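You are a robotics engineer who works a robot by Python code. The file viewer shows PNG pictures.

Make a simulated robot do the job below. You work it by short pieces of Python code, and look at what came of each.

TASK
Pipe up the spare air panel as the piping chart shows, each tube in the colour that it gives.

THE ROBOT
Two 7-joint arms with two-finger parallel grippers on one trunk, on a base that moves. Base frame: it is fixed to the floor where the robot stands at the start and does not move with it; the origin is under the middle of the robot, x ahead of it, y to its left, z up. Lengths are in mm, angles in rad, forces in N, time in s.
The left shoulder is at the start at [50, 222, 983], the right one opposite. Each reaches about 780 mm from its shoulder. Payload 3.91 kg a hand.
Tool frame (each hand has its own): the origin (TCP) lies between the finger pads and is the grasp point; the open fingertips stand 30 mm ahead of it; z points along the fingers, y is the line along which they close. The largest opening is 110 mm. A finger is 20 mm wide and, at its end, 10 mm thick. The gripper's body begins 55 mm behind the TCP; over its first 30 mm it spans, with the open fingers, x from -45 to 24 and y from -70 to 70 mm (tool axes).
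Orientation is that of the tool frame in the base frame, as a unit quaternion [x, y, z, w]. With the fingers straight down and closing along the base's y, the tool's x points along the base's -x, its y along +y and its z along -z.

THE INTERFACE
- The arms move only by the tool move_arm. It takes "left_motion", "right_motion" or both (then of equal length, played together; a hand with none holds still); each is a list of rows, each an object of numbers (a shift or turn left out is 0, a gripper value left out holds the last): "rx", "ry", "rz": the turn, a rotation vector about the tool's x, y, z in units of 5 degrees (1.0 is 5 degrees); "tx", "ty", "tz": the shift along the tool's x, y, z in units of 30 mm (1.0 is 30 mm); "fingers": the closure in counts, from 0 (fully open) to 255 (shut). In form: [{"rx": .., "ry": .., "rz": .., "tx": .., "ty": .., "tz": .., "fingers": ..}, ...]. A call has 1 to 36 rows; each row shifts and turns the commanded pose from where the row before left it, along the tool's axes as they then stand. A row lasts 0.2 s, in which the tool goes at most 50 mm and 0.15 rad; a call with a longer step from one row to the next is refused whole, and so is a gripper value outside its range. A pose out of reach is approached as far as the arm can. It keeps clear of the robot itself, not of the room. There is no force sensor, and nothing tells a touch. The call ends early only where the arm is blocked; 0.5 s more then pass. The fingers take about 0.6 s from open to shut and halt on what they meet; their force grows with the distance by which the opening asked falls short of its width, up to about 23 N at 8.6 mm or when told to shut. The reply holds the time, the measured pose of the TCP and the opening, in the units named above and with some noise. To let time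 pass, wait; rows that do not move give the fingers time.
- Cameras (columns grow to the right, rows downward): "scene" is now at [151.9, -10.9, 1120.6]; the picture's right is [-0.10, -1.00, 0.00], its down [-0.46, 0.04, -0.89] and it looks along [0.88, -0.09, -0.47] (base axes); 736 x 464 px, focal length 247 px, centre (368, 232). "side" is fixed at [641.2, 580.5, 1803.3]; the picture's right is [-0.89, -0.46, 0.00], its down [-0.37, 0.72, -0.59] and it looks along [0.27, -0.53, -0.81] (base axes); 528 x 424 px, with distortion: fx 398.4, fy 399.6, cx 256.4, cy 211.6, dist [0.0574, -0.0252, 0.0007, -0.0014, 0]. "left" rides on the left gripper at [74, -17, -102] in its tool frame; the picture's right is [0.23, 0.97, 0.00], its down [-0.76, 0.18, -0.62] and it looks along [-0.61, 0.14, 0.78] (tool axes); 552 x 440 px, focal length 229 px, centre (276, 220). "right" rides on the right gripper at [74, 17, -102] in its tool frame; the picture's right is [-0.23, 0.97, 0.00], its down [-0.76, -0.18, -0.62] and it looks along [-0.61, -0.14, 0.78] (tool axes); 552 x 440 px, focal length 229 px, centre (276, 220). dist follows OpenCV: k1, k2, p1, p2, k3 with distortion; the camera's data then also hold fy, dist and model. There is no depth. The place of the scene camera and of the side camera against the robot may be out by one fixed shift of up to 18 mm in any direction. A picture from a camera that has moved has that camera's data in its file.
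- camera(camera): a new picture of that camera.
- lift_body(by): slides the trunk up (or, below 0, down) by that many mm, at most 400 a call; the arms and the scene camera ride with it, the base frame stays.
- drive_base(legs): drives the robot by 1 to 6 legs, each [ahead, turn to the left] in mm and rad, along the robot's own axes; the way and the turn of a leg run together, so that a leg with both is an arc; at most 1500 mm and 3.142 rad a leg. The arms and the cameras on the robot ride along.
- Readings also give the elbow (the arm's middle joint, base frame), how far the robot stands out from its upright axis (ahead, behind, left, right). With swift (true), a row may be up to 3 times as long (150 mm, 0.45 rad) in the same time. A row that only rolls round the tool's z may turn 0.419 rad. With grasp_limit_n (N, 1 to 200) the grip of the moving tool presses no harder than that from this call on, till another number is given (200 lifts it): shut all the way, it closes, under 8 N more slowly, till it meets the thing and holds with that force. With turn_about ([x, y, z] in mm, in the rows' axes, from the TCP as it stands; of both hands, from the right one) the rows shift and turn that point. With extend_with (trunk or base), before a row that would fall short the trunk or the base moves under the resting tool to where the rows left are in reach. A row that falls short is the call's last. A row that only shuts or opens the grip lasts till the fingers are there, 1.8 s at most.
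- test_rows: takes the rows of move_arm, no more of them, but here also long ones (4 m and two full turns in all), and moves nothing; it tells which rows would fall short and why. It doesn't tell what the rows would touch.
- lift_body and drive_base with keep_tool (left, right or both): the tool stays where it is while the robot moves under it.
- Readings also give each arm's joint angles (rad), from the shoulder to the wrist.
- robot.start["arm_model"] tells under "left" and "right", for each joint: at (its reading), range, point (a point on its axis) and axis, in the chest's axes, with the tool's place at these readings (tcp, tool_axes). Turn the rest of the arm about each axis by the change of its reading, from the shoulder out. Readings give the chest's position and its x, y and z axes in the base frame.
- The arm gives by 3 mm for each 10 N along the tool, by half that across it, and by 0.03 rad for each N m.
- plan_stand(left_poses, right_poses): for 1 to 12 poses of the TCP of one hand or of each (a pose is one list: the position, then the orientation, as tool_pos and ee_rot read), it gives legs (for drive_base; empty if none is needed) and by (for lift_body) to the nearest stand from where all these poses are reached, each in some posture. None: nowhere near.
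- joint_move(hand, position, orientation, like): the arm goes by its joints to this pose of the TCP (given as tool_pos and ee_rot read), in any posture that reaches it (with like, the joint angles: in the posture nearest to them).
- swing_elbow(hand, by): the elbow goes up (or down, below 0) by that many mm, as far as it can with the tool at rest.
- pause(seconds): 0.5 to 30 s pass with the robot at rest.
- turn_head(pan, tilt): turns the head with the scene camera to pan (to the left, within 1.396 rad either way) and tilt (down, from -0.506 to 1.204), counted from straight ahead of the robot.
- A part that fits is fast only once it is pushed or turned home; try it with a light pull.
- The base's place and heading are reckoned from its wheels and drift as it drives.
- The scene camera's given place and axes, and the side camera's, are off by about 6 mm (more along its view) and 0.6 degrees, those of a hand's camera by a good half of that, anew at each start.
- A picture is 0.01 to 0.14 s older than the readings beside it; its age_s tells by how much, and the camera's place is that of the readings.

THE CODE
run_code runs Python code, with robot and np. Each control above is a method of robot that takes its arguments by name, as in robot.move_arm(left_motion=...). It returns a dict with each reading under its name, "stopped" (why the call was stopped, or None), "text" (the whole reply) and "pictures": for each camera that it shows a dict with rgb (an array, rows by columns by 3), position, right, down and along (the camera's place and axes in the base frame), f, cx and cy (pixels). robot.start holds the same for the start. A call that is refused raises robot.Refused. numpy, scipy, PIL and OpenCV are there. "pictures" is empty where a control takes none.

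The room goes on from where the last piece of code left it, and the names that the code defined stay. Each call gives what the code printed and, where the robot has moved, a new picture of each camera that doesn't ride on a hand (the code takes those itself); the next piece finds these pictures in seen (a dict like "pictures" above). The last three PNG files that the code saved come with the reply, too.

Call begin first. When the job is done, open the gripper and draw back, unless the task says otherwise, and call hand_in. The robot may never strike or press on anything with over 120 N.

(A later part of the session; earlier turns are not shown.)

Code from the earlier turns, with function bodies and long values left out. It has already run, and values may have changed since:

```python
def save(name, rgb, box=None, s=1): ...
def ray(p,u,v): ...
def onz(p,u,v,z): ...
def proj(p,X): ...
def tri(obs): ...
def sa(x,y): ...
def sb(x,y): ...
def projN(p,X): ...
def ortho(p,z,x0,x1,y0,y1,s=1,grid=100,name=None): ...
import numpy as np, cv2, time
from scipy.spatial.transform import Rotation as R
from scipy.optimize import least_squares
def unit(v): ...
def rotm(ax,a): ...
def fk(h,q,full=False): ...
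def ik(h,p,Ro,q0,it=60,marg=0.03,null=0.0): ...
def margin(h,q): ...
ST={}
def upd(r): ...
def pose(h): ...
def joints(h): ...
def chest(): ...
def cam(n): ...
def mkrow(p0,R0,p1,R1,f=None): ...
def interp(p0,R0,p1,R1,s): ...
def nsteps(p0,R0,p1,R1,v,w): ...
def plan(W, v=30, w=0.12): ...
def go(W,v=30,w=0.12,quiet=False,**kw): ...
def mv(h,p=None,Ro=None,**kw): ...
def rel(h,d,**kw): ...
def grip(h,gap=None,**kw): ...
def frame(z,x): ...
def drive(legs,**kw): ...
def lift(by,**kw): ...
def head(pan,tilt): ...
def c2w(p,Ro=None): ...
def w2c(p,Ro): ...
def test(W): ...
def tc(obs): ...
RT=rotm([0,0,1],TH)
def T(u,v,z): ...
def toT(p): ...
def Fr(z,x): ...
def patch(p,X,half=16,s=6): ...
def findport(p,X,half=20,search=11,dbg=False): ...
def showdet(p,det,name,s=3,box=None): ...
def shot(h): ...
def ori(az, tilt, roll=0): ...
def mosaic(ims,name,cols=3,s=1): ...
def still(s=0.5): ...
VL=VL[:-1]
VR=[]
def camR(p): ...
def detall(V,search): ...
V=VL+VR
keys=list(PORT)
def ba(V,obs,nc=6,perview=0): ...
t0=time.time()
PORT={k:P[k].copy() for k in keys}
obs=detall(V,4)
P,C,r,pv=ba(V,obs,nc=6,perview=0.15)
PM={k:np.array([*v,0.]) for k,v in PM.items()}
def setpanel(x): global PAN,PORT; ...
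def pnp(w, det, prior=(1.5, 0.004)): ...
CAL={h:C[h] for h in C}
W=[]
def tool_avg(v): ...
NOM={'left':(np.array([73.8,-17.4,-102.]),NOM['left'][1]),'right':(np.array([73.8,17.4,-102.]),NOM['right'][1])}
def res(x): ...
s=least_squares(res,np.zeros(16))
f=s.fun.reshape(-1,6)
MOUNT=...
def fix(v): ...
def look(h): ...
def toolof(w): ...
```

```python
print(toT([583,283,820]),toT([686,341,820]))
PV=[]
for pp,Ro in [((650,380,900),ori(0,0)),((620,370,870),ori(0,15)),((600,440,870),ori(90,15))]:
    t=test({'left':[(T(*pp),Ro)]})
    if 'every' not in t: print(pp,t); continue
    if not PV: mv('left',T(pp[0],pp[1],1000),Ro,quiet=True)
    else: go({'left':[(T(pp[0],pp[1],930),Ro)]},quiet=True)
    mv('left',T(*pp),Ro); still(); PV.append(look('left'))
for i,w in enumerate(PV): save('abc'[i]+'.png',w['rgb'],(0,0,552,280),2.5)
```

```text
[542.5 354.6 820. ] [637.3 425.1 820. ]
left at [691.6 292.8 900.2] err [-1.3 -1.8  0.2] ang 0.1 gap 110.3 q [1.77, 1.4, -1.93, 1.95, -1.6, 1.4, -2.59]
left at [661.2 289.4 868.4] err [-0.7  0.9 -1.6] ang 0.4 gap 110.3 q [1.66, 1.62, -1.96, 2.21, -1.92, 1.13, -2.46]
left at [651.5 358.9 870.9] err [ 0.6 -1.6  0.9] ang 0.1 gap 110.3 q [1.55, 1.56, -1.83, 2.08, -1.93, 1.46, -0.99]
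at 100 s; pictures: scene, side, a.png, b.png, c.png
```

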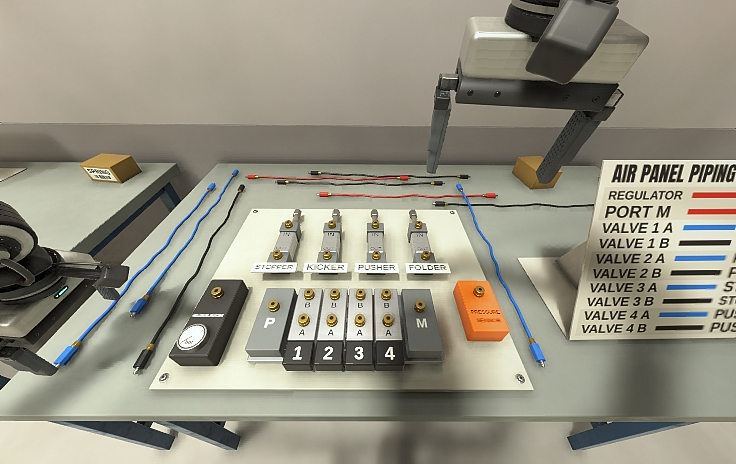

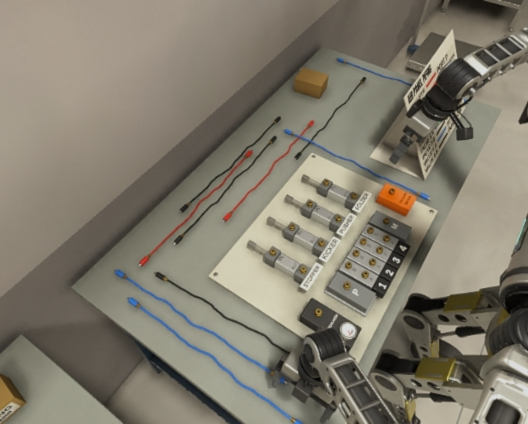

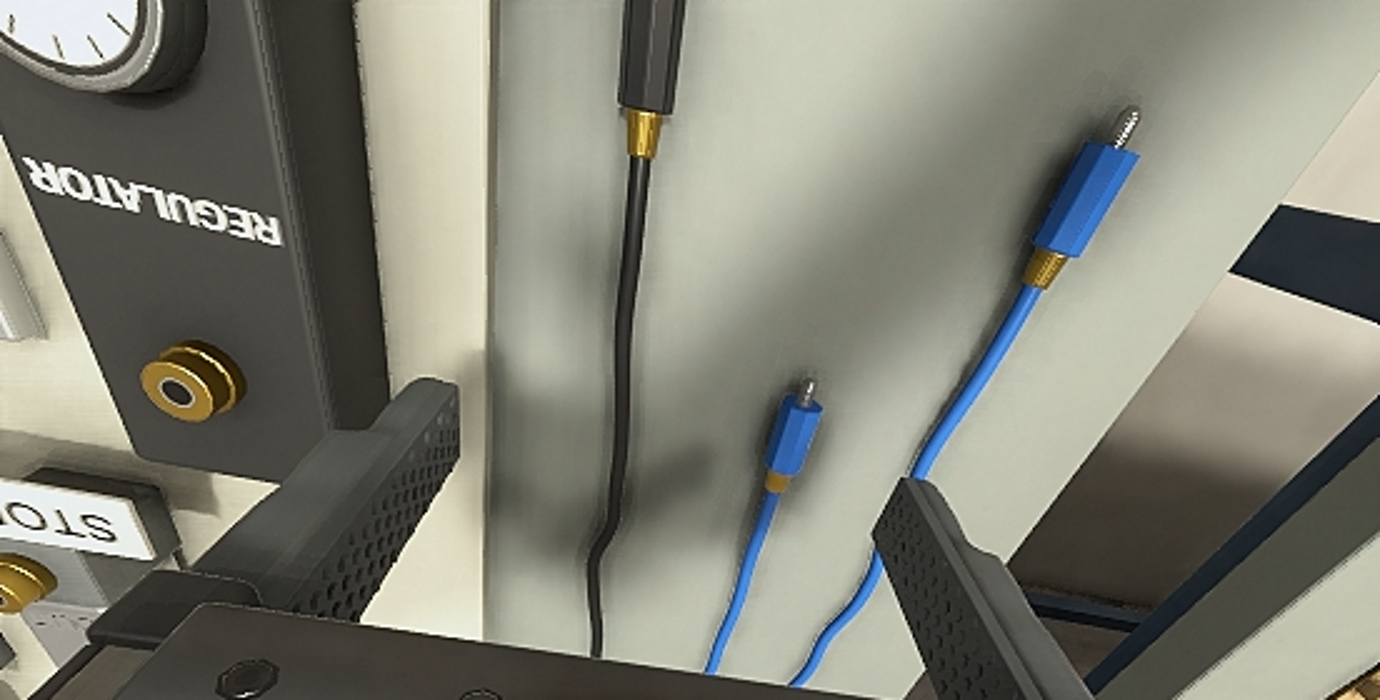

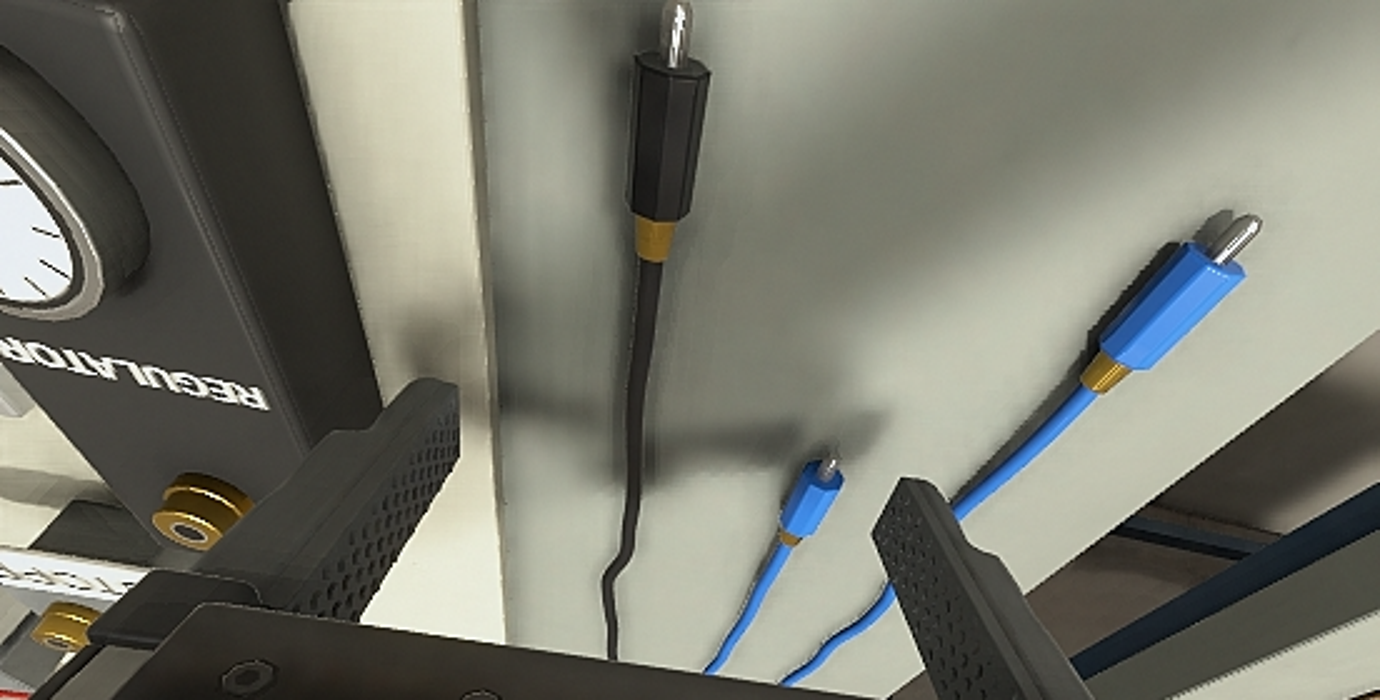

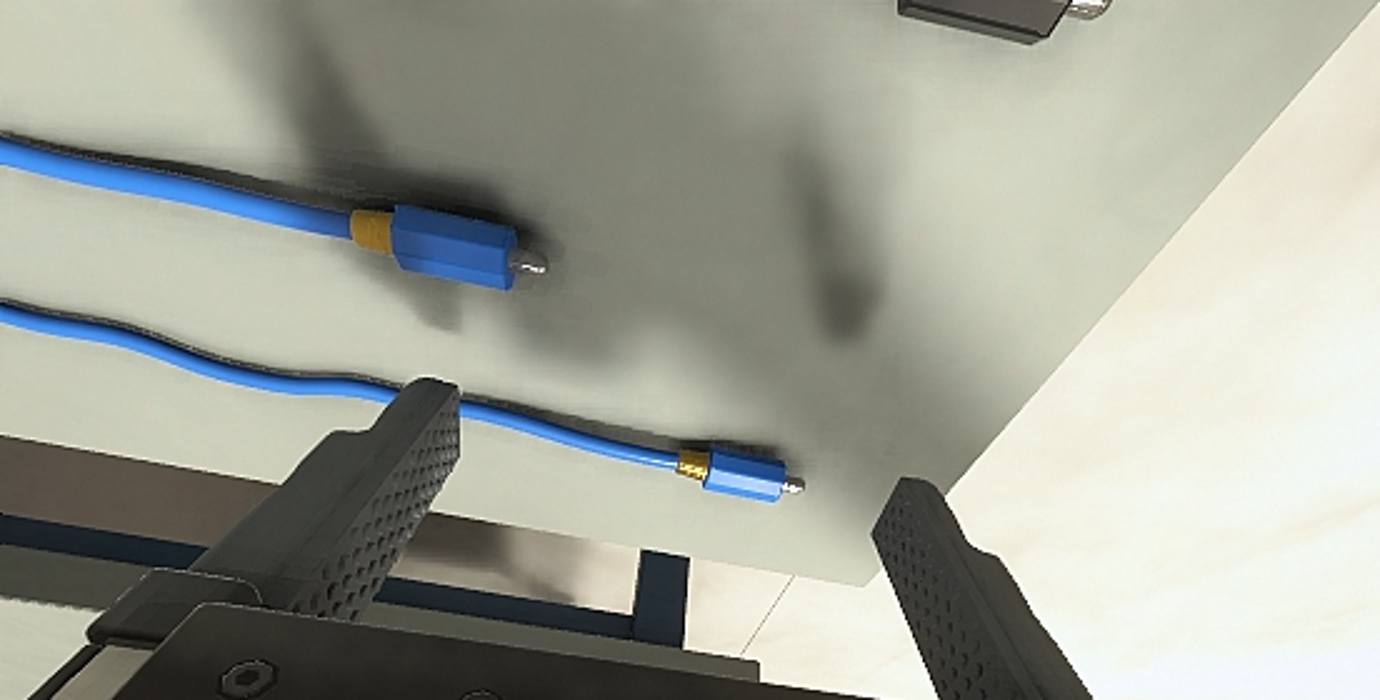

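```python
def o(i,x,y,s=2.5): return (PV[i],(x+0.5)/s-0.5,(y+0.5)/s-0.5)
for n,ob in [('outer tip',[o(0,1134,105),o(1,1258,217),o(2,806,486)]),('outer cone end',[o(0,1036,286),o(1,1094,389),o(2,679,462)]),('inner tip',[o(0,811,377),o(1,834,449),o(2,549,267)]),('inner cone end',[o(0,775,490),o(1,787,543),o(2,353,225)]),('blk cone end',[o(0,641,156),o(1,652,260)])]:
    X,res=tri(ob); print(n,toT(X),res)
u,v,_=toT(onz(*o(2,450,245),817)); print(u,v)
def orthoT(p,z,u0,u1,v0,v1,s=5,grid=10):
    us=np.arange(u1,u0,-1/s); vs=np.arange(v1,v0,-1/s); Vv,U=np.meshgrid(vs,us)
    G=np.stack([U,Vv,np.full_like(U,z)],-1)@RT.T; a,b=projN(p,G)
    im=cv2.remap(p['rgb'],a.astype(np.float32),b.astype(np.float32),cv2.INTER_CUBIC)
    if grid:
        ov=im.copy()
        for x in np.arange(np.ceil(u0/grid)*grid,u1,grid):
            r=int(round((u1-x)*s)); cv2.line(ov,(0,r),(im.shape[1],r),(255,255,0),1)
        for y in np.arange(np.ceil(v0/grid)*grid,v1,grid):
            c=int(round((v1-y)*s)); cv2.line(ov,(c,0),(c,im.shape[0]),(255,255,0),1)
        im=cv2.addWeighted(im,0.75,ov,0.25,0)
        for x in np.arange(np.ceil(u0/grid)*grid,u1,grid):
            r=int(round((u1-x)*s)); cv2.putText(im,str(int(x)),(2,r-2),0,0.4,(255,255,0),1)
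        for y in np.arange(np.ceil(v0/grid)*grid,v1,grid):
            c=int(round((v1-y)*s)); cv2.putText(im,str(int(y)),(c+2,12),0,0.4,(255,255,0),1)
    return im
mosaic([orthoT(PV[1],817,535,615,330,370,10),orthoT(PV[2],817,630,710,400,440,10),orthoT(PV[0],817,630,710,400,440,10)],'a.png')
```

```text
outer tip [552.7 478.1 809.7] [0.4 0.5 0.5]
outer cone end [598.  478.5 810.3] [0.5 0.3 0.8]
inner tip [643. 423. 805.] [0.4 0.6 0.7]
inner cone end [688.6 423.2 809.4] [0.7 0.4 0.6]
blk cone end [592.8 353.9 811.7] [0.1 0.1]
663.2222314392486 417.32363073293385
at 100 s; pictures: a.png
```

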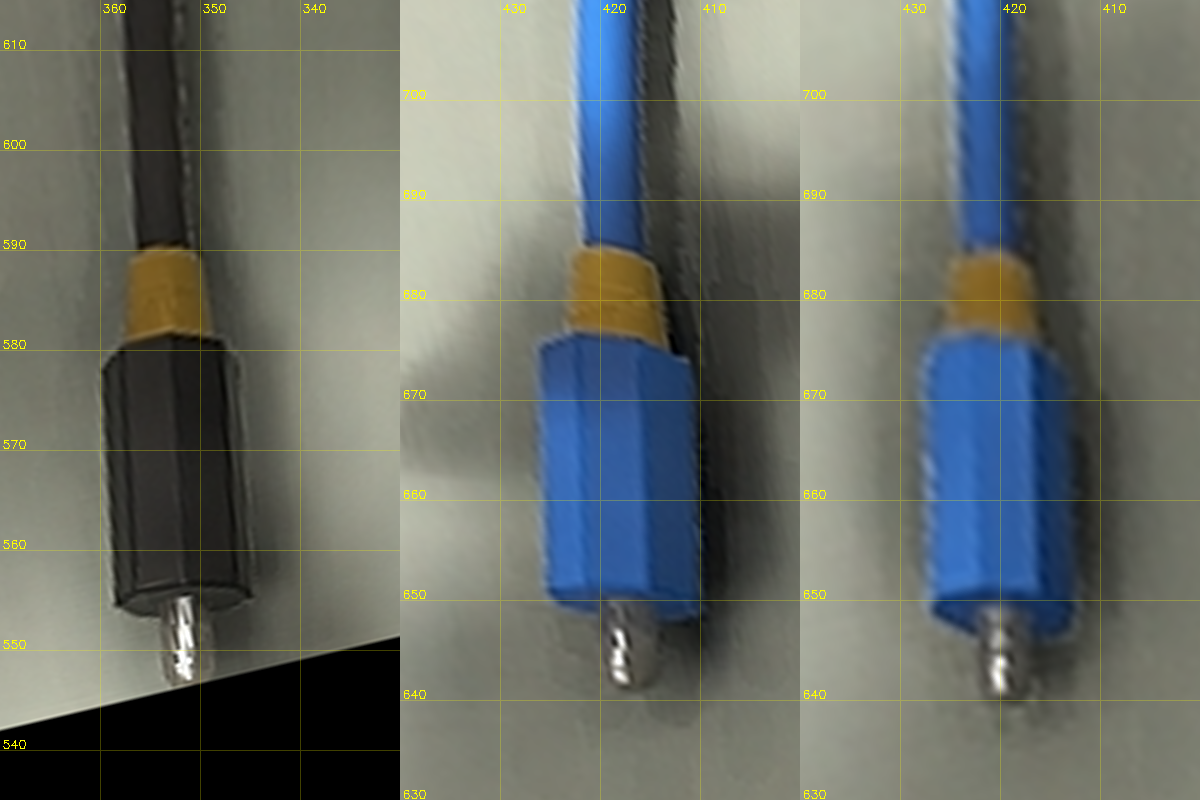

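```python
mosaic([orthoT(PV[1],809.5,535,615,330,370,10),orthoT(PV[2],809.5,630,710,400,440,10),orthoT(PV[0],809.5,630,710,400,440,10),orthoT(PV[1],809.5,540,620,460,500,10)],'a.png',cols=4,s=0.9)
rel('left',[0,0,130],quiet=True)
go({'left':[(T(680,300,1050),ori(0,0)),(T(680,150,1050),ori(0,0))]})
grip('left',14)
t=test({'right':[(T(680,30,1050),ori(90,50))]}); print(t)
mv('right',T(680,30,1050),ori(90,50)); still()
w=look('right'); save('b.png',w['rgb'],(0,0,552,300),2.5)
tp,tR=pose('left')
s=4; xs=np.arange(-70,110,1/s); zs=np.arange(-150,45,1/s); Xg,Zg=np.meshgrid(xs,zs)
G=tp+np.stack([Xg,np.full_like(Xg,-15),Zg],-1)@tR.T; a,b=projN(w,G)
im=cv2.remap(w['rgb'],a.astype(np.float32),b.astype(np.float32),cv2.INTER_CUBIC)
for x in range(-60,110,10): cv2.line(im,((x+70)*s,0),((x+70)*s,8 if x else 2000),(255,255,0),1)
for z in range(-150,45,10): cv2.line(im,(0,(z+150)*s),(8 if z%30 else 2000,(z+150)*s),(255,255,0),1)
save('c.png',im)
```

```text
left at [ 692.6   62.3 1048.1] err [-0.9 -0.4 -1.9] ang 0.4 gap 110.3 q [1.8, 0.73, -1.5, 1.88, -1.33, 1.74, -1.96]
right hand would fall short: row 1 (row 1: joint 7 at its end (1 is at the shoulder); short by 36.0 mm and 0.349 rad; another posture of the arm reaches the last pose; with extend_with the robot looks for a place from which the rows are in reach)
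right at [ 669.   -85.  1064.9] err [ -9.3 -28.6  14.9] ang 19.3 gap 109.9 q [1.4, 0.64, -1.13, 2.03, -1.54, 1.16, -3.01]
at 111 s; pictures: scene, side, a.png, b.png, c.png
```

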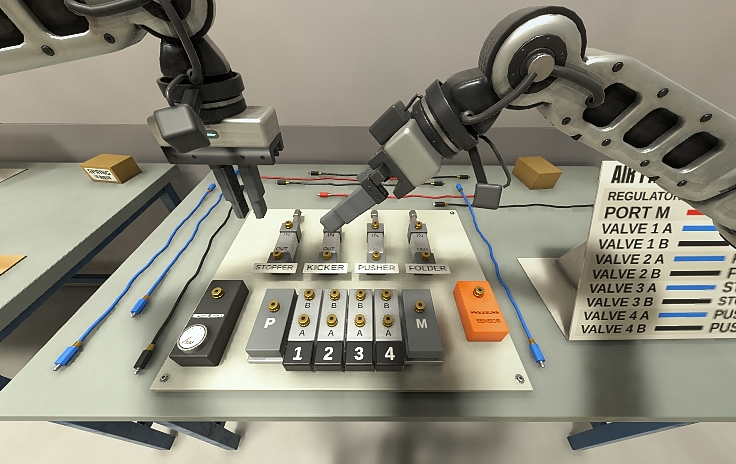

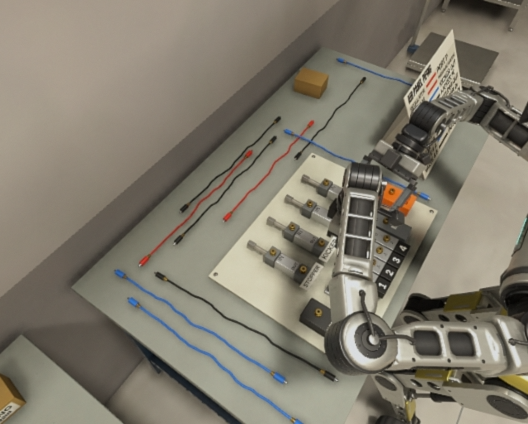

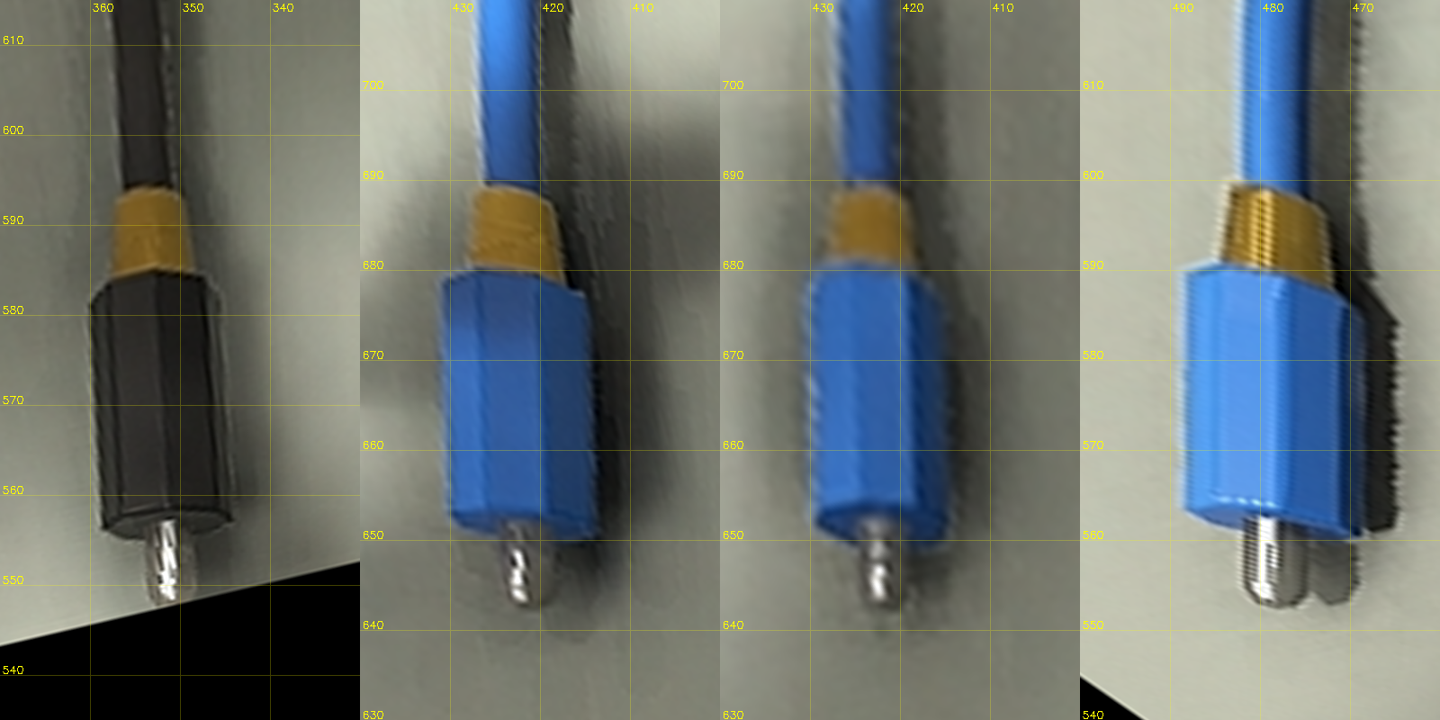

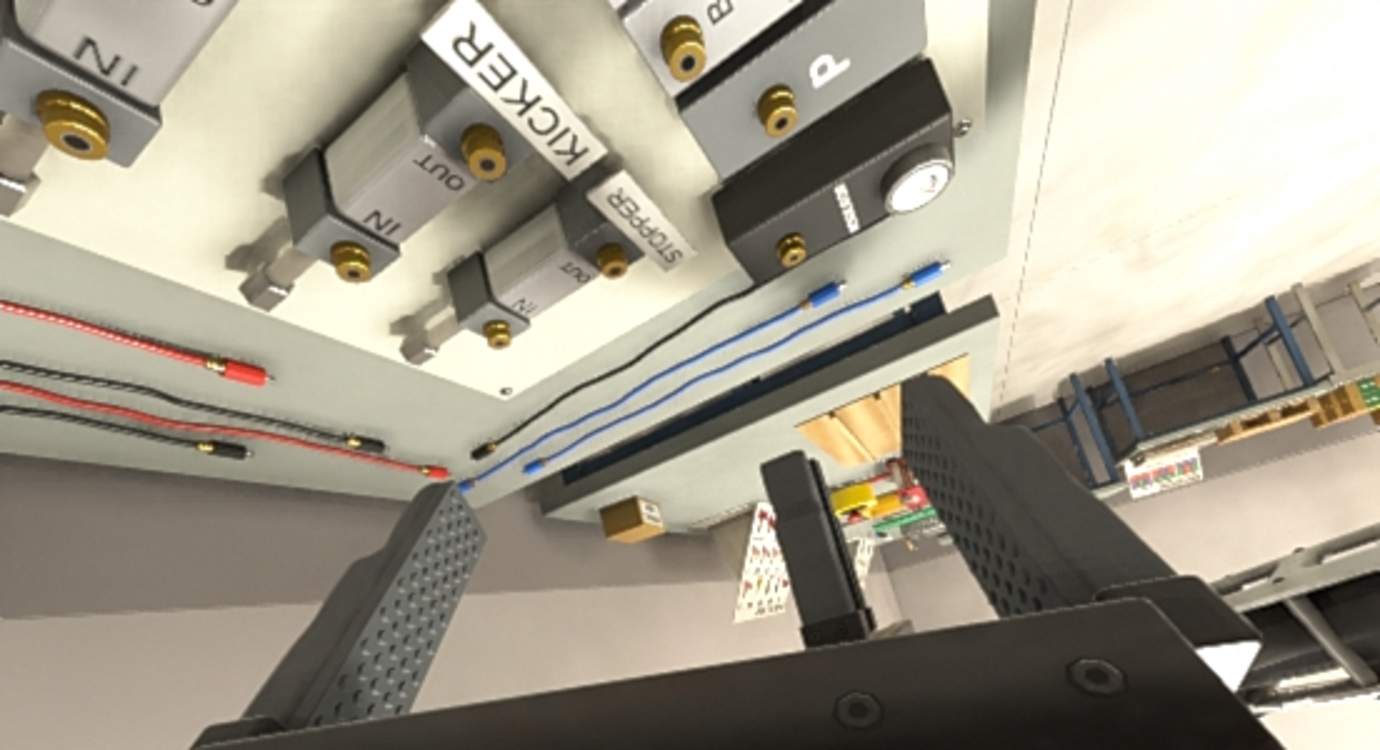

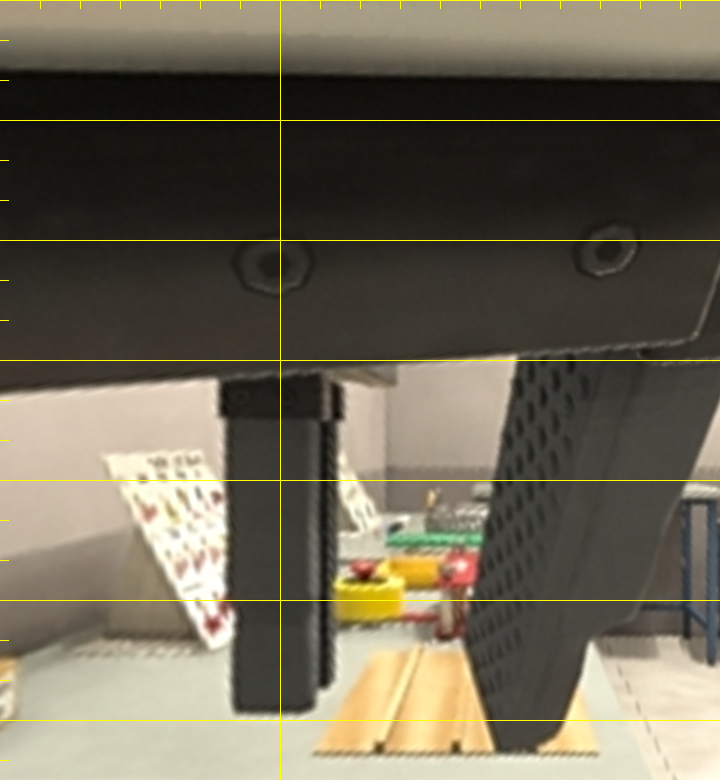

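```python
lib3=r'''
from scipy.optimize import minimize
ZT=802.5; ZP=809.5
def pan2w(x): return PAN[:3]+rotm([0,0,1],PAN[3])@np.array(x,float)
def handpts(h,gap):
    sg=-1 if h=='left' else 1; P=[]
    for x in(-45,24):
        for y in(-72,0,72):
            for z in(-55,-105): P.append((x,y,z,0))
    P+=[(80,sg*17,-112,24),(0,0,-140,42),(0,0,-190,50)]
    return np.array(P,float)
def armpts(h,q):
    c,Rc=chest(); p,Ro,pts,_=fk(h,q,True); sh,el,wr=pts[1],pts[3],pts[5]; out=[]
    for s in np.linspace(0.4,1,4): out.append([*(c+Rc@(sh+(el-sh)*s)),55])
    for s in np.linspace(0.2,1,5): out.append([*(c+Rc@(el+(wr-el)*s)),45])
    H=handpts(h,0); out+=np.c_[(H[:,:3]@Ro.T+p)@Rc.T+c,H[:,3]].tolist()
    return np.array(out)
def boxd(X,lo,hi):
    d=np.maximum(np.array(lo)-X,X-np.array(hi)); return np.linalg.norm(np.maximum(d,0),axis=1)+np.minimum(d.max(1),0)
def clear(A):
    X=A[:,:3]@RT; r=A[:,3]; out={}
    out['table']=(boxd(X,(495,-850,740),(1250,550,ZT))-r).min()
    out['table2']=(boxd(X,(495,690,740),(1250,2000,860))-r).min()
    out['panel']=(boxd(X,(560,-235,800),(930,280,866))-r).min()
    n=unit([-267,0,149]); dpl=(X-np.array([601,0,805]))@n
    out['chart']=(np.maximum(boxd(X,(595,-785,800),(795,-340,1078)),dpl)-r).min()
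    out['box']=(boxd(X,(1060,-660,800),(1200,-480,880))-r).min()
    out['wall']=(1270-X[:,0]-r).min()
    return out
def sim(h,poses,q=None):
    q=joints(h) if q is None else q; Q=[]; worst=0
    for p,Ro in poses:
        q,e,a=ik(h,*w2c(p,Ro),q,marg=0.0); Q.append(q); worst=max(worst,e,a*200)
    return Q,worst
def pathclear(P):
    Qs={h:sim(h,P[h])[0] for h in P}; n=len(next(iter(Qs.values()))); res={}
    for i in range(n):
        A={h:armpts(h,Qs[h][i] if h in Qs else joints(h)) for h in('left','right')}
        for h in Qs:
            for k,d in clear(A[h]).items(): res[h[0]+'_'+k]=min(res.get(h[0]+'_'+k,1e9),d)
        D=np.linalg.norm(A['left'][:,None,:3]-A['right'][None,:,:3],axis=2)-A['left'][:,None,3]-A['right'][None,:,3]
        res['arms']=min(res.get('arms',1e9),D.min())
    return res
class Bad(Exception): pass
def fill(W):
    out={}
    for h in W:
        c=pose(h); out[h]=[]
        for p,Ro in W[h]:
            c=(c[0] if p is None else np.array(p,float), c[1] if Ro is None else Ro); out[h].append(c)
    return out
def check(W,mind=8):
    W=fill(W); t=test(W)
    if 'every' not in t: return t
    c=pathclear(plan(W,30,0.15)[1]); bad={k:round(float(d)) for k,d in c.items() if d<(mind if k[2:]!='chart' else 20)}
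    return ('too close '+str(bad)) if bad else None
def sgo(W,mind=8,quiet=True,**kw):
    t=check(W,mind)
    if t: raise Bad(t)
    if not go(W,quiet=quiet,**kw): raise Bad('move did not arrive')
def smv(h,p=None,Ro=None,**kw): sgo({h:[(p,Ro)]},**kw)
def srel(h,d,**kw): sgo({h:[(pose(h)[0]+RT@np.array(d,float),None)]},**kw)
def where():
    for h in('left','right'):
        p,Ro=pose(h); print(h,toT(p),'z',(RT.T@Ro[:,2]).round(2).tolist(),'x',(RT.T@Ro[:,0]).round(2).tolist(),'gap',ST[h+'_finger_gap'],'q',joints(h).round(2).tolist(),'elbow',toT(ST[h+'_elbow']))
# ---- plug model: F = centre of the sleeve's front face, d = direction of the tip
def ringpts(F,d,s,r,n=8,ph=np.pi/8,up=(0,0,1)):
    a=np.cross(d,up)
    if np.linalg.norm(a)<0.2: a=np.cross(d,[1,0,0])
    a=unit(a); b=np.cross(a,d); t=ph+np.arange(n)*2*np.pi/n
    return F+d*s+r*(np.cos(t)[:,None]*a+np.sin(t)[:,None]*b)
def plugparts(F,d,up=(0,0,1)):
    sl=np.r_[ringpts(F,d,0,7.5,up=up),ringpts(F,d,-28,7.5,up=up)]
    co=np.r_[ringpts(F,d,-28,5.2,12),ringpts(F,d,-37.5,4.0,12)]
    st=np.r_[ringpts(F,d,0,3,12),ringpts(F,d,6,3,12),ringpts(F,d,8.1,2.1,12),ringpts(F,d,8.9,0.8,12)]
    return sl,co,st
def hull(p,X):
    u,v=projN(p,X); return cv2.convexHull(np.c_[u,v].astype(np.float32))[:,0]
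def sdpoly(Hh,U,Vv):
    e=np.roll(Hh,-1,0)-Hh; L=np.hypot(*e.T); ok=L>1e-4; e=e[ok]/L[ok,None]; Hh=Hh[ok]
    return ((U[...,None]-Hh[:,0])*e[:,1]-(Vv[...,None]-Hh[:,1])*e[:,0]).max(-1)
def classes(rgb,col):
    f=rgb.astype(np.float32); r,g,b=f[...,0],f[...,1],f[...,2]; m=f.mean(2)+20
    if col=='blue': s=np.clip(((b-r)/m-0.1)/0.5,0,1)
    elif col=='red': s=np.clip(((r-g)/m-0.25)/0.5,0,1)*np.clip(1-((g-b)/m-0.2)/0.2,0,1)
    else: s=np.clip((95-f.max(2))/45,0,1)*np.clip(1-((r-b)/m-0.2)/0.2,0,1)
    br=np.clip(((g-b)/m-0.15)/0.25,0,1)*np.clip(((r-g)/m+0.02)/0.08,0,1)
    return s,br
def plugscore(views,F,d,up=(0,0,1),soft=0.7):
    parts=plugparts(F,d,up); tot=0
    for w,(U,Vv,S,B) in views:
        ms=np.clip(0.5-sdpoly(hull(w,parts[0]),U,Vv)/(2*soft),0,1); mc=np.clip(0.5-sdpoly(hull(w,parts[1]),U,Vv)/(2*soft),0,1)*(1-ms)
        k=(np.linalg.norm(F-w['position'])/w['f'])**2
        tot+=((ms*(2*S-1)).sum()+1.5*(mc*(2*B-1)).sum())*k
    return tot
def crop(w,X,rad,col):
    uv=proj(w,X); r=rad*w['f']/((X-w['position'])@w['along'])*1.3; H,Wd=w['rgb'].shape[:2]
    x0,x1,y0,y1=int(max(0,uv[0]-r)),int(min(Wd,uv[0]+r)),int(max(0,uv[1]-r)),int(min(H,uv[1]+r))
    S,B=classes(w['rgb'][y0:y1,x0:x1],col); U,Vv=np.meshgrid(np.arange(x0,x1,dtype=np.float32),np.arange(y0,y1,dtype=np.float32))
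    return U,Vv,S,B
def dvec(th): return RT@np.array([np.cos(np.radians(th)),np.sin(np.radians(th)),0])
def fitplug(ws,u,v,th,col,z=ZP,search=12,freez=False):
    # u,v: rough centre of the sleeve (table frame); th: heading of the tip in deg
    C=T(u,v,z); views=[(w,crop(w,C,32+search,col)) for w in ws]
    def f(x,soft=0.7):
        d=dvec(x[2]*3); return -plugscore(views,T(x[0],x[1],z+(x[3] if freez else 0))+14*d,d,soft=soft)
    g=np.arange(-search,search+0.1,4) if search else [0]
    x0=min(([u+a,v+b,th/3] + ([0] if freez else []) for a in g for b in g),key=lambda x:f(x,1.5)); x0=np.array(x0,float)
    s=minimize(f,x0,method='Nelder-Mead',options=dict(initial_simplex=np.vstack([x0,x0+2*np.eye(len(x0))]),xatol=0.05,fatol=0.05))
    x=s.x; return dict(u=float(x[0]),v=float(x[1]),th=float(x[2]*3),z=float(z+(x[3] if freez else 0)),score=float(-s.fun/len(ws)),col=col)
def plugFd(pl):
    d=dvec(pl['th']); return T(pl['u'],pl['v'],pl['z'])+14*d,d
def zoom(w,X,rad=35,size=420,plugs=(),marks=(),gain=1.0):
    uv=proj(w,X); r=rad*w['f']/((X-w['position'])@w['along']); k=size/(2*r)
    M=np.array([[k,0,size/2-k*uv[0]],[0,k,size/2-k*uv[1]]])
    im=cv2.warpAffine(w['rgb'],M,(size,size),flags=cv2.INTER_CUBIC)
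    if gain!=1: im=(255*(im/255.)**(1/gain)).astype(np.uint8)
    for pl in plugs:
        for Pp in plugparts(*pl):
            cv2.polylines(im,[np.round((hull(w,Pp)*k+M[:,2])*16).astype(np.int32)],True,(0,255,0),1,cv2.LINE_AA,4)
    for m in marks:
        c=proj(w,m)*k+M[:,2]; cv2.drawMarker(im,(int(round(c[0])),int(round(c[1]))),(255,0,255),0,9,1)
    return im
def fmt(pl): return {k:(round(v,1) if isinstance(v,float) else v) for k,v in pl.items()}
'''
exec(lib3)
t0=time.time()
a=fitplug(PV,665,423,180,'blue',freez=True,search=4); b=fitplug(PV,575,478,180,'blue',freez=True,search=4); c=fitplug(PV[1:2],570,352,180,'black',search=4)
print(fmt(a),fmt(b),fmt(c),time.time()-t0)
mosaic([zoom(w,plugFd(p)[0]-10*plugFd(p)[1],plugs=[plugFd(p)],size=350) for w,p in [(PV[0],a),(PV[2],a),(PV[1],b),(PV[1],c)]],'a.png',cols=4)
where()
```

```text
{'u': 666.1, 'v': 424.3, 'th': 181.9, 'z': 805.2, 'score': 446.1, 'col': 'blue'} {'u': 575.1, 'v': 481.0, 'th': 179.3, 'z': 806.2, 'score': 775.8, 'col': 'blue'} {'u': 567.9, 'v': 352.0, 'th': 184.1, 'z': 809.5, 'score': 700.9, 'col': 'black'} 5.399325132369995
left [ 679.   149.5 1048.1] z [-0.0, 0.01, -1.0] x [-1.0, -0.0, 0.0] gap 14.0 q [1.82, 0.74, -1.51, 1.89, -1.33, 1.73, -1.96] elbow [ 553.8  403.1 1191.1]
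right [ 674.4    0.4 1065.1] z [0.14, 0.68, -0.72] x [-0.29, -0.66, -0.69] gap 109.9 q [1.4, 0.64, -1.13, 2.03, -1.54, 1.16, -3.01] elbow [ 570.9 -388.4 1096.3]
at 111 s; pictures: a.png
```

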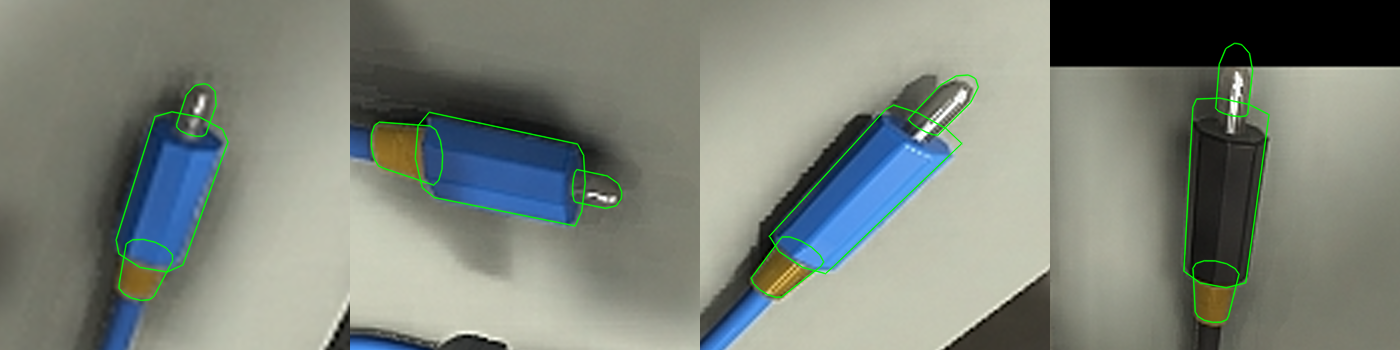

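```python
DIM=dict(L=26,r=7.5,cl=10,c0=5.2,c1=4.0,sl=10,sr=3,ph=np.pi/8)
def plugparts(F,d,up=(0,0,1)):
    D=DIM
    sl=np.r_[ringpts(F,d,0,D['r'],up=up,ph=D['ph']),ringpts(F,d,-D['L'],D['r'],up=up,ph=D['ph'])]
    co=np.r_[ringpts(F,d,-D['L'],D['c0'],12),ringpts(F,d,-D['L']-D['cl'],D['c1'],12)]
    r=D['sr']; e=D['sl']-r
    st=np.r_[ringpts(F,d,0,r,12),ringpts(F,d,e,r,12),ringpts(F,d,e+0.7*r,0.7*r,12),ringpts(F,d,e+0.97*r,0.25*r,12)]
    return sl,co,st
ims=[]
for pl in (a,b):
    C=T(pl['u'],pl['v'],808); views=[(w,crop(w,C,36,'blue')) for w in PV]
    def un(x):
        DIM.update(L=x[5],r=x[6]/3,cl=x[7],c0=x[8]/3,c1=x[9]/3)
        d=unit(dvec(x[3]*3)+np.array([0,0,x[4]/20])); return T(*x[:3])+13*d,d
    f=lambda x:-plugscore(views,*un(x))
    x0=np.array([pl['u'],pl['v'],808,pl['th']/3,0,26,22,10,15.6,12])
    for _ in range(2):
        s=minimize(f,x0,method='Nelder-Mead',options=dict(initial_simplex=np.vstack([x0,x0+1.5*np.eye(10)]),xatol=0.03,fatol=0.03,maxfev=700)); x0=s.x
    F,d=un(s.x); print(s.x[:3],s.x[3]*3,np.degrees(s.x[4]/20),{k:round(float(v),2) for k,v in DIM.items()},s.fun)
    ims+=[zoom(w,F-12*d,plugs=[(F,d)],size=400,rad=28) for w in PV]
mosaic(ims,'a.png')
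```

```text
[667.2 424.3 805.2] 177.27226448617392 -10.26408865353652 {'L': 25.55, 'r': 7.4, 'cl': 8.54, 'c0': 4.38, 'c1': 3.57, 'sl': 10.0, 'sr': 3.0, 'ph': 0.39} -1460.2142481244796
[575.7 480.5 806.9] 174.741276666119 -6.286214639538734 {'L': 25.95, 'r': 7.76, 'cl': 9.19, 'c0': 4.61, 'c1': 3.8, 'sl': 10.0, 'sr': 3.0, 'ph': 0.39} -2498.0796371207844
at 111 s; pictures: a.png
```

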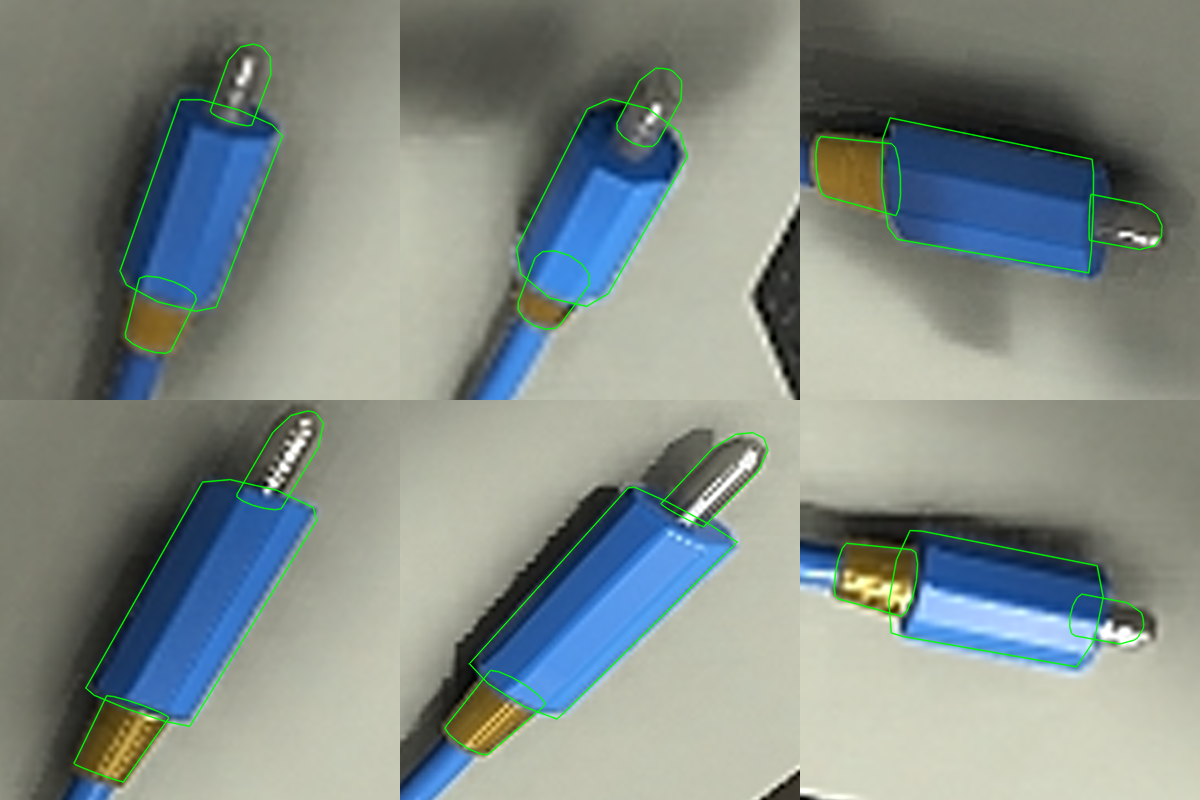

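```python
DIM=dict(L=26,r=7.5,cl=9.5,c0=4.8,c1=3.8,sl=10,sr=3,ph=np.pi/8)
def ports(w,search=4,thr=0.22,skip=()):
    det={}
    for k,X in PORT.items():
        if k in skip: continue
        if (X-w['position'])@w['along']<30: continue
        if 'h' in w and proj(w,X)[1]>275: continue
        d=findport(w,X,half=16 if search<=5 else search+12,search=search)
        if d and d[2]>thr: det[k]=d[0]
    return det
for w in PV:
    det=ports(w); print({k:(det[k]-proj(w,PORT[k])).round(2).tolist() for k in det})
WW=[]
for i,v in enumerate(V):
    det={k:uv for j,k,uv in obs if j==i}
    if len(det)>=5: WW.append(pnp(fix(v),det,(3,0.01)))
ims=[];use=[]
for w in WW:
    X=T(575,480,808); uv=proj(w,X)
    X2=T(667,424,808); uv2=proj(w,X2)
    for X_,uv_ in((X,uv),(X2,uv2),(T(570,352,808),proj(w,T(570,352,808)))):
        if (X_-w['position'])@w['along']>0 and 5<uv_[0]<547 and 5<uv_[1]<260:
            ims.append(zoom(w,X_,rad=35,size=200,marks=[X_,X_+[0,0,8]])); print(len(ims),toT(w['position']),toT(X_),w['pnp'][:3])
mosaic(ims,'a.png',cols=7)
```

```text
{'REG': [-0.14, -0.39]}
{}
{}
1 [ 568.4  104.4 1099.9] [667. 424. 808.] [0.7 0.5 0.8]
2 [ 568.4  104.4 1099.9] [570. 352. 808.] [0.7 0.5 0.8]
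3 [ 650.1   45.8 1078.7] [575. 480. 808.] [ 0.1 -0.2 -0.5]
4 [ 650.1   45.8 1078.7] [667. 424. 808.] [ 0.1 -0.2 -0.5]
5 [ 650.1   45.8 1078.7] [570. 352. 808.] [ 0.1 -0.2 -0.5]
6 [ 703.6  -23.2 1048.6] [575. 480. 808.] [-0.   0.1  0.9]
7 [ 703.6  -23.2 1048.6] [667. 424. 808.] [-0.   0.1  0.9]
8 [ 703.6  -23.2 1048.6] [570. 352. 808.] [-0.   0.1  0.9]
9 [ 754.8    7.1 1064.9] [575. 480. 808.] [0.7 0.5 0.2]
10 [ 754.8    7.1 1064.9] [667. 424. 808.] [0.7 0.5 0.2]
11 [ 754.8    7.1 1064.9] [570. 352. 808.] [0.7 0.5 0.2]
12 [ 770.9   74.1 1075.8] [570. 352. 808.] [ 0.5 -0.2 -1.3]
13 [ 675.3   76.2 1108.6] [570. 352. 808.] [0.  0.2 0.4]
14 [ 715.8   26.3 1119.7] [570. 352. 808.] [ 0.6 -0.7  0.6]
15 [ 591.   -21.8 1039.5] [575. 480. 808.] [-0.4 -1.  -0.5]
16 [ 591.   -21.8 1039.5] [667. 424. 808.] [-0.4 -1.  -0.5]
17 [ 591.   -21.8 1039.5] [570. 352. 808.] [-0.4 -1.  -0.5]
18 [ 766.3  -21.1 1075.2] [575. 480. 808.] [-0.6 -0.1  0.4]
19 [ 766.3  -21.1 1075.2] [570. 352. 808.] [-0.6 -0.1  0.4]
at 111 s; pictures: a.png
```

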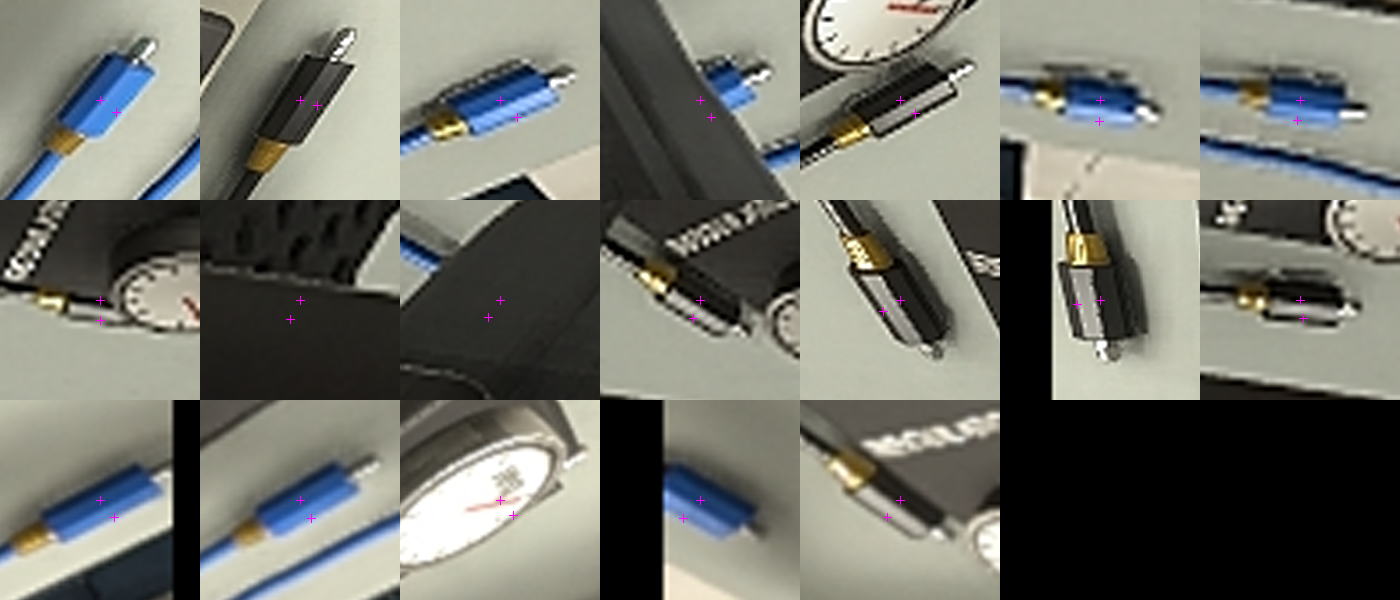

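```python
def fitplug(ws,u,v,th,col,z=None,search=12,freez=False):
    z=ZP if z is None else z
    C=T(u,v,z); views=[(w,crop(w,C,32+search,col)) for w in ws]
    def f(x,soft=0.7):
        d=dvec(x[2]*3); return -plugscore(views,T(x[0],x[1],z+(x[3] if freez else 0))+13*d,d,soft=soft)
    g=np.arange(-search,search+0.1,4) if search else [0]
    x0=min(([u+a,v+b,th/3] + ([0] if freez else []) for a in g for b in g),key=lambda x:f(x,1.5)); x0=np.array(x0,float)
    s=minimize(f,x0,method='Nelder-Mead',options=dict(initial_simplex=np.vstack([x0,x0+2*np.eye(len(x0))]),xatol=0.05,fatol=0.05))
    x=s.x; return dict(u=float(x[0]),v=float(x[1]),th=float(x[2]*3),z=float(z+(x[3] if freez else 0)),score=float(-s.fun/len(ws)),col=col)
def plugFd(pl):
    d=dvec(pl['th']); return T(pl['u'],pl['v'],pl['z'])+13*d,d
def near(u,v): return min(WW,key=lambda w:np.hypot(*(toT(w['position'])[:2]-[u,v])))
print(fmt(fitplug([near(568,104),near(703,-23),near(591,-22),PV[0]],667,424,180,'blue',z=808,freez=True,search=0)))
print(fmt(fitplug([near(650,46),near(703,-23),PV[0],PV[1]],575,480,180,'blue',z=808,freez=True,search=0)))
ZP=807.5; ZT=800.5
def pickori(th,al):
    # hand leans back over the tube; th = heading of the plug's tip; al = angle between fingers and plug axis
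    a=np.radians(al); d=np.array([np.cos(np.radians(th)),np.sin(np.radians(th)),0]); up=np.array([0,0,1.])
    return Fr(d*np.cos(a)-up*np.sin(a), d*np.sin(a)+up*np.cos(a))
def pickpose(pl,al,clr=1.5,sc=-15,back=0):
    # chord centre of the pads at sc along the plug (0 = front face); lowest finger corner clr above the table
    F,d=plugFd(pl); Ro=pickori(pl['th'],al); a=np.radians(al)
    corner=np.array([-10,0,30.]); h=7-clr
    mid=h*(np.tan(a)-1/np.tan(a))/2      # chord centre ahead of the lowest corner
    Cw=F+d*(sc-mid)-np.array([0,0,h])
    return Cw-Ro@corner-back*Ro[:,2],Ro
smv('right',T(640,-150,1130),ori(0,10))
K0=dict(u=570,v=352,th=183,z=ZP,col='black')
p,Ro=pickpose(K0,40)
print(toT(p))
Wp={'left':[(T(640,300,1050),ori(90,0)),(T(620,352,980),ori(170,20)),(p+[0,0,50],Ro),(p,Ro)]}
print(check(Wp))
Q,e=sim('left',plan(fill(Wp))[1]['left']); print(Q[-1].round(2).tolist(),e)
```

```text
{'u': 665.2, 'v': 422.9, 'th': 181.5, 'z': 808.9, 'score': 512.4, 'col': 'blue'}
{'u': 575.2, 'v': 479.5, 'th': 179.6, 'z': 808.3, 'score': 766.7, 'col': 'blue'}
[587.6 352.9 828.9]
too close {'l_panel': 5}
[1.32, 1.01, -1.81, 1.45, -1.24, 1.87, -2.64] 0.006826000827027242
at 113 s; pictures: scene, side
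```

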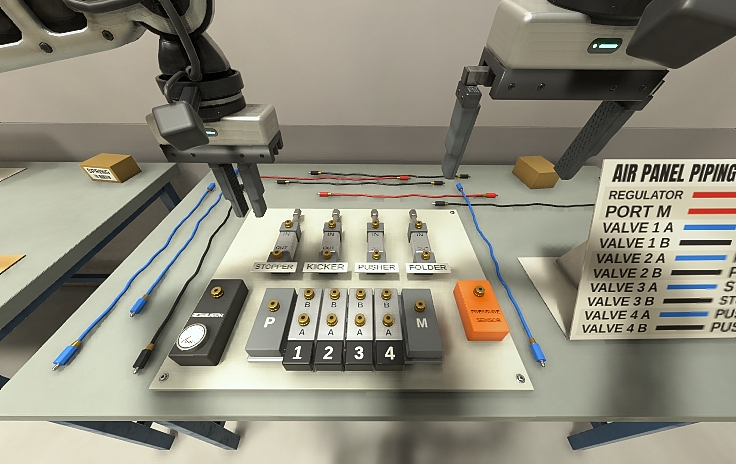

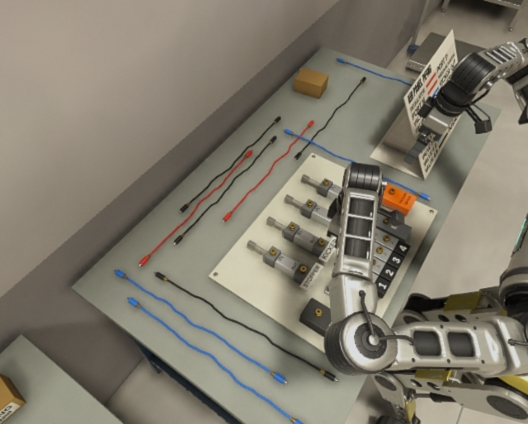

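```python
ZP=808.5; ZT=801.5; K0['z']=ZP
p,Ro=pickpose(K0,40)
grip('left',40)
sgo({'left':[(T(620,340,1000),ori(0,-25)),(p+[0,0,40],Ro)]},quiet=False); still()
w=look('left')
K0=fitplug([w],570,352,183,'black',search=4); print(fmt(K0))
mosaic([zoom(w,T(570,352,ZP),plugs=[plugFd(K0)],size=440,gain=1.5),w['rgb'][:,56:496]],'a.png',cols=2)
where()
```

```text
Traceback (most recent call last):
  File "code25", line 5, in <module>
    sgo({'left':[(T(620,340,1000),ori(0,-25)),(p+[0,0,40],Ro)]},quiet=False); still()
    ~~~^^^^^^^^^^^^^^^^^^^^^^^^^^^^^^^^^^^^^^^^^^^^^^^^^^^^^^^^^^^^^^^^^^^^^
Bad: too close {'l_panel': 7}
at 114 s; pictures: scene, side
```

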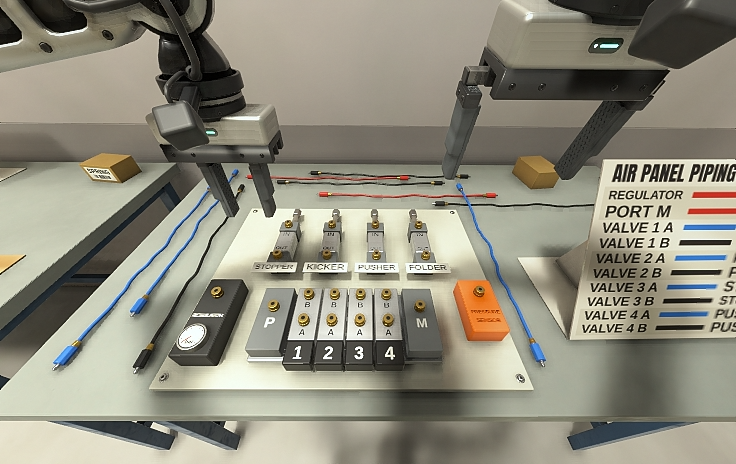

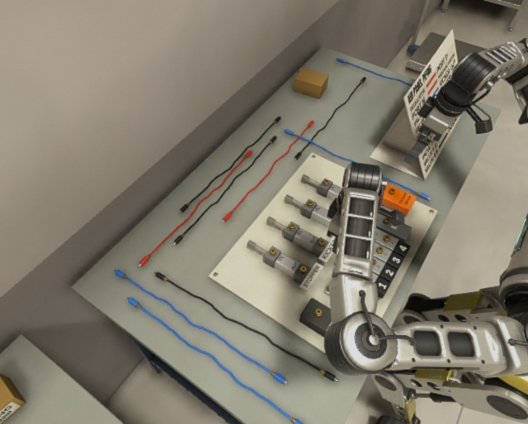

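```python
w0=near(568,104)
mosaic([orthoT(w0,853,540,700,200,380,4,grid=20),orthoT(PV[0],853,540,700,200,380,4,grid=20)],'a.png',cols=2)
```

```text
at 114 s; pictures: a.png
```

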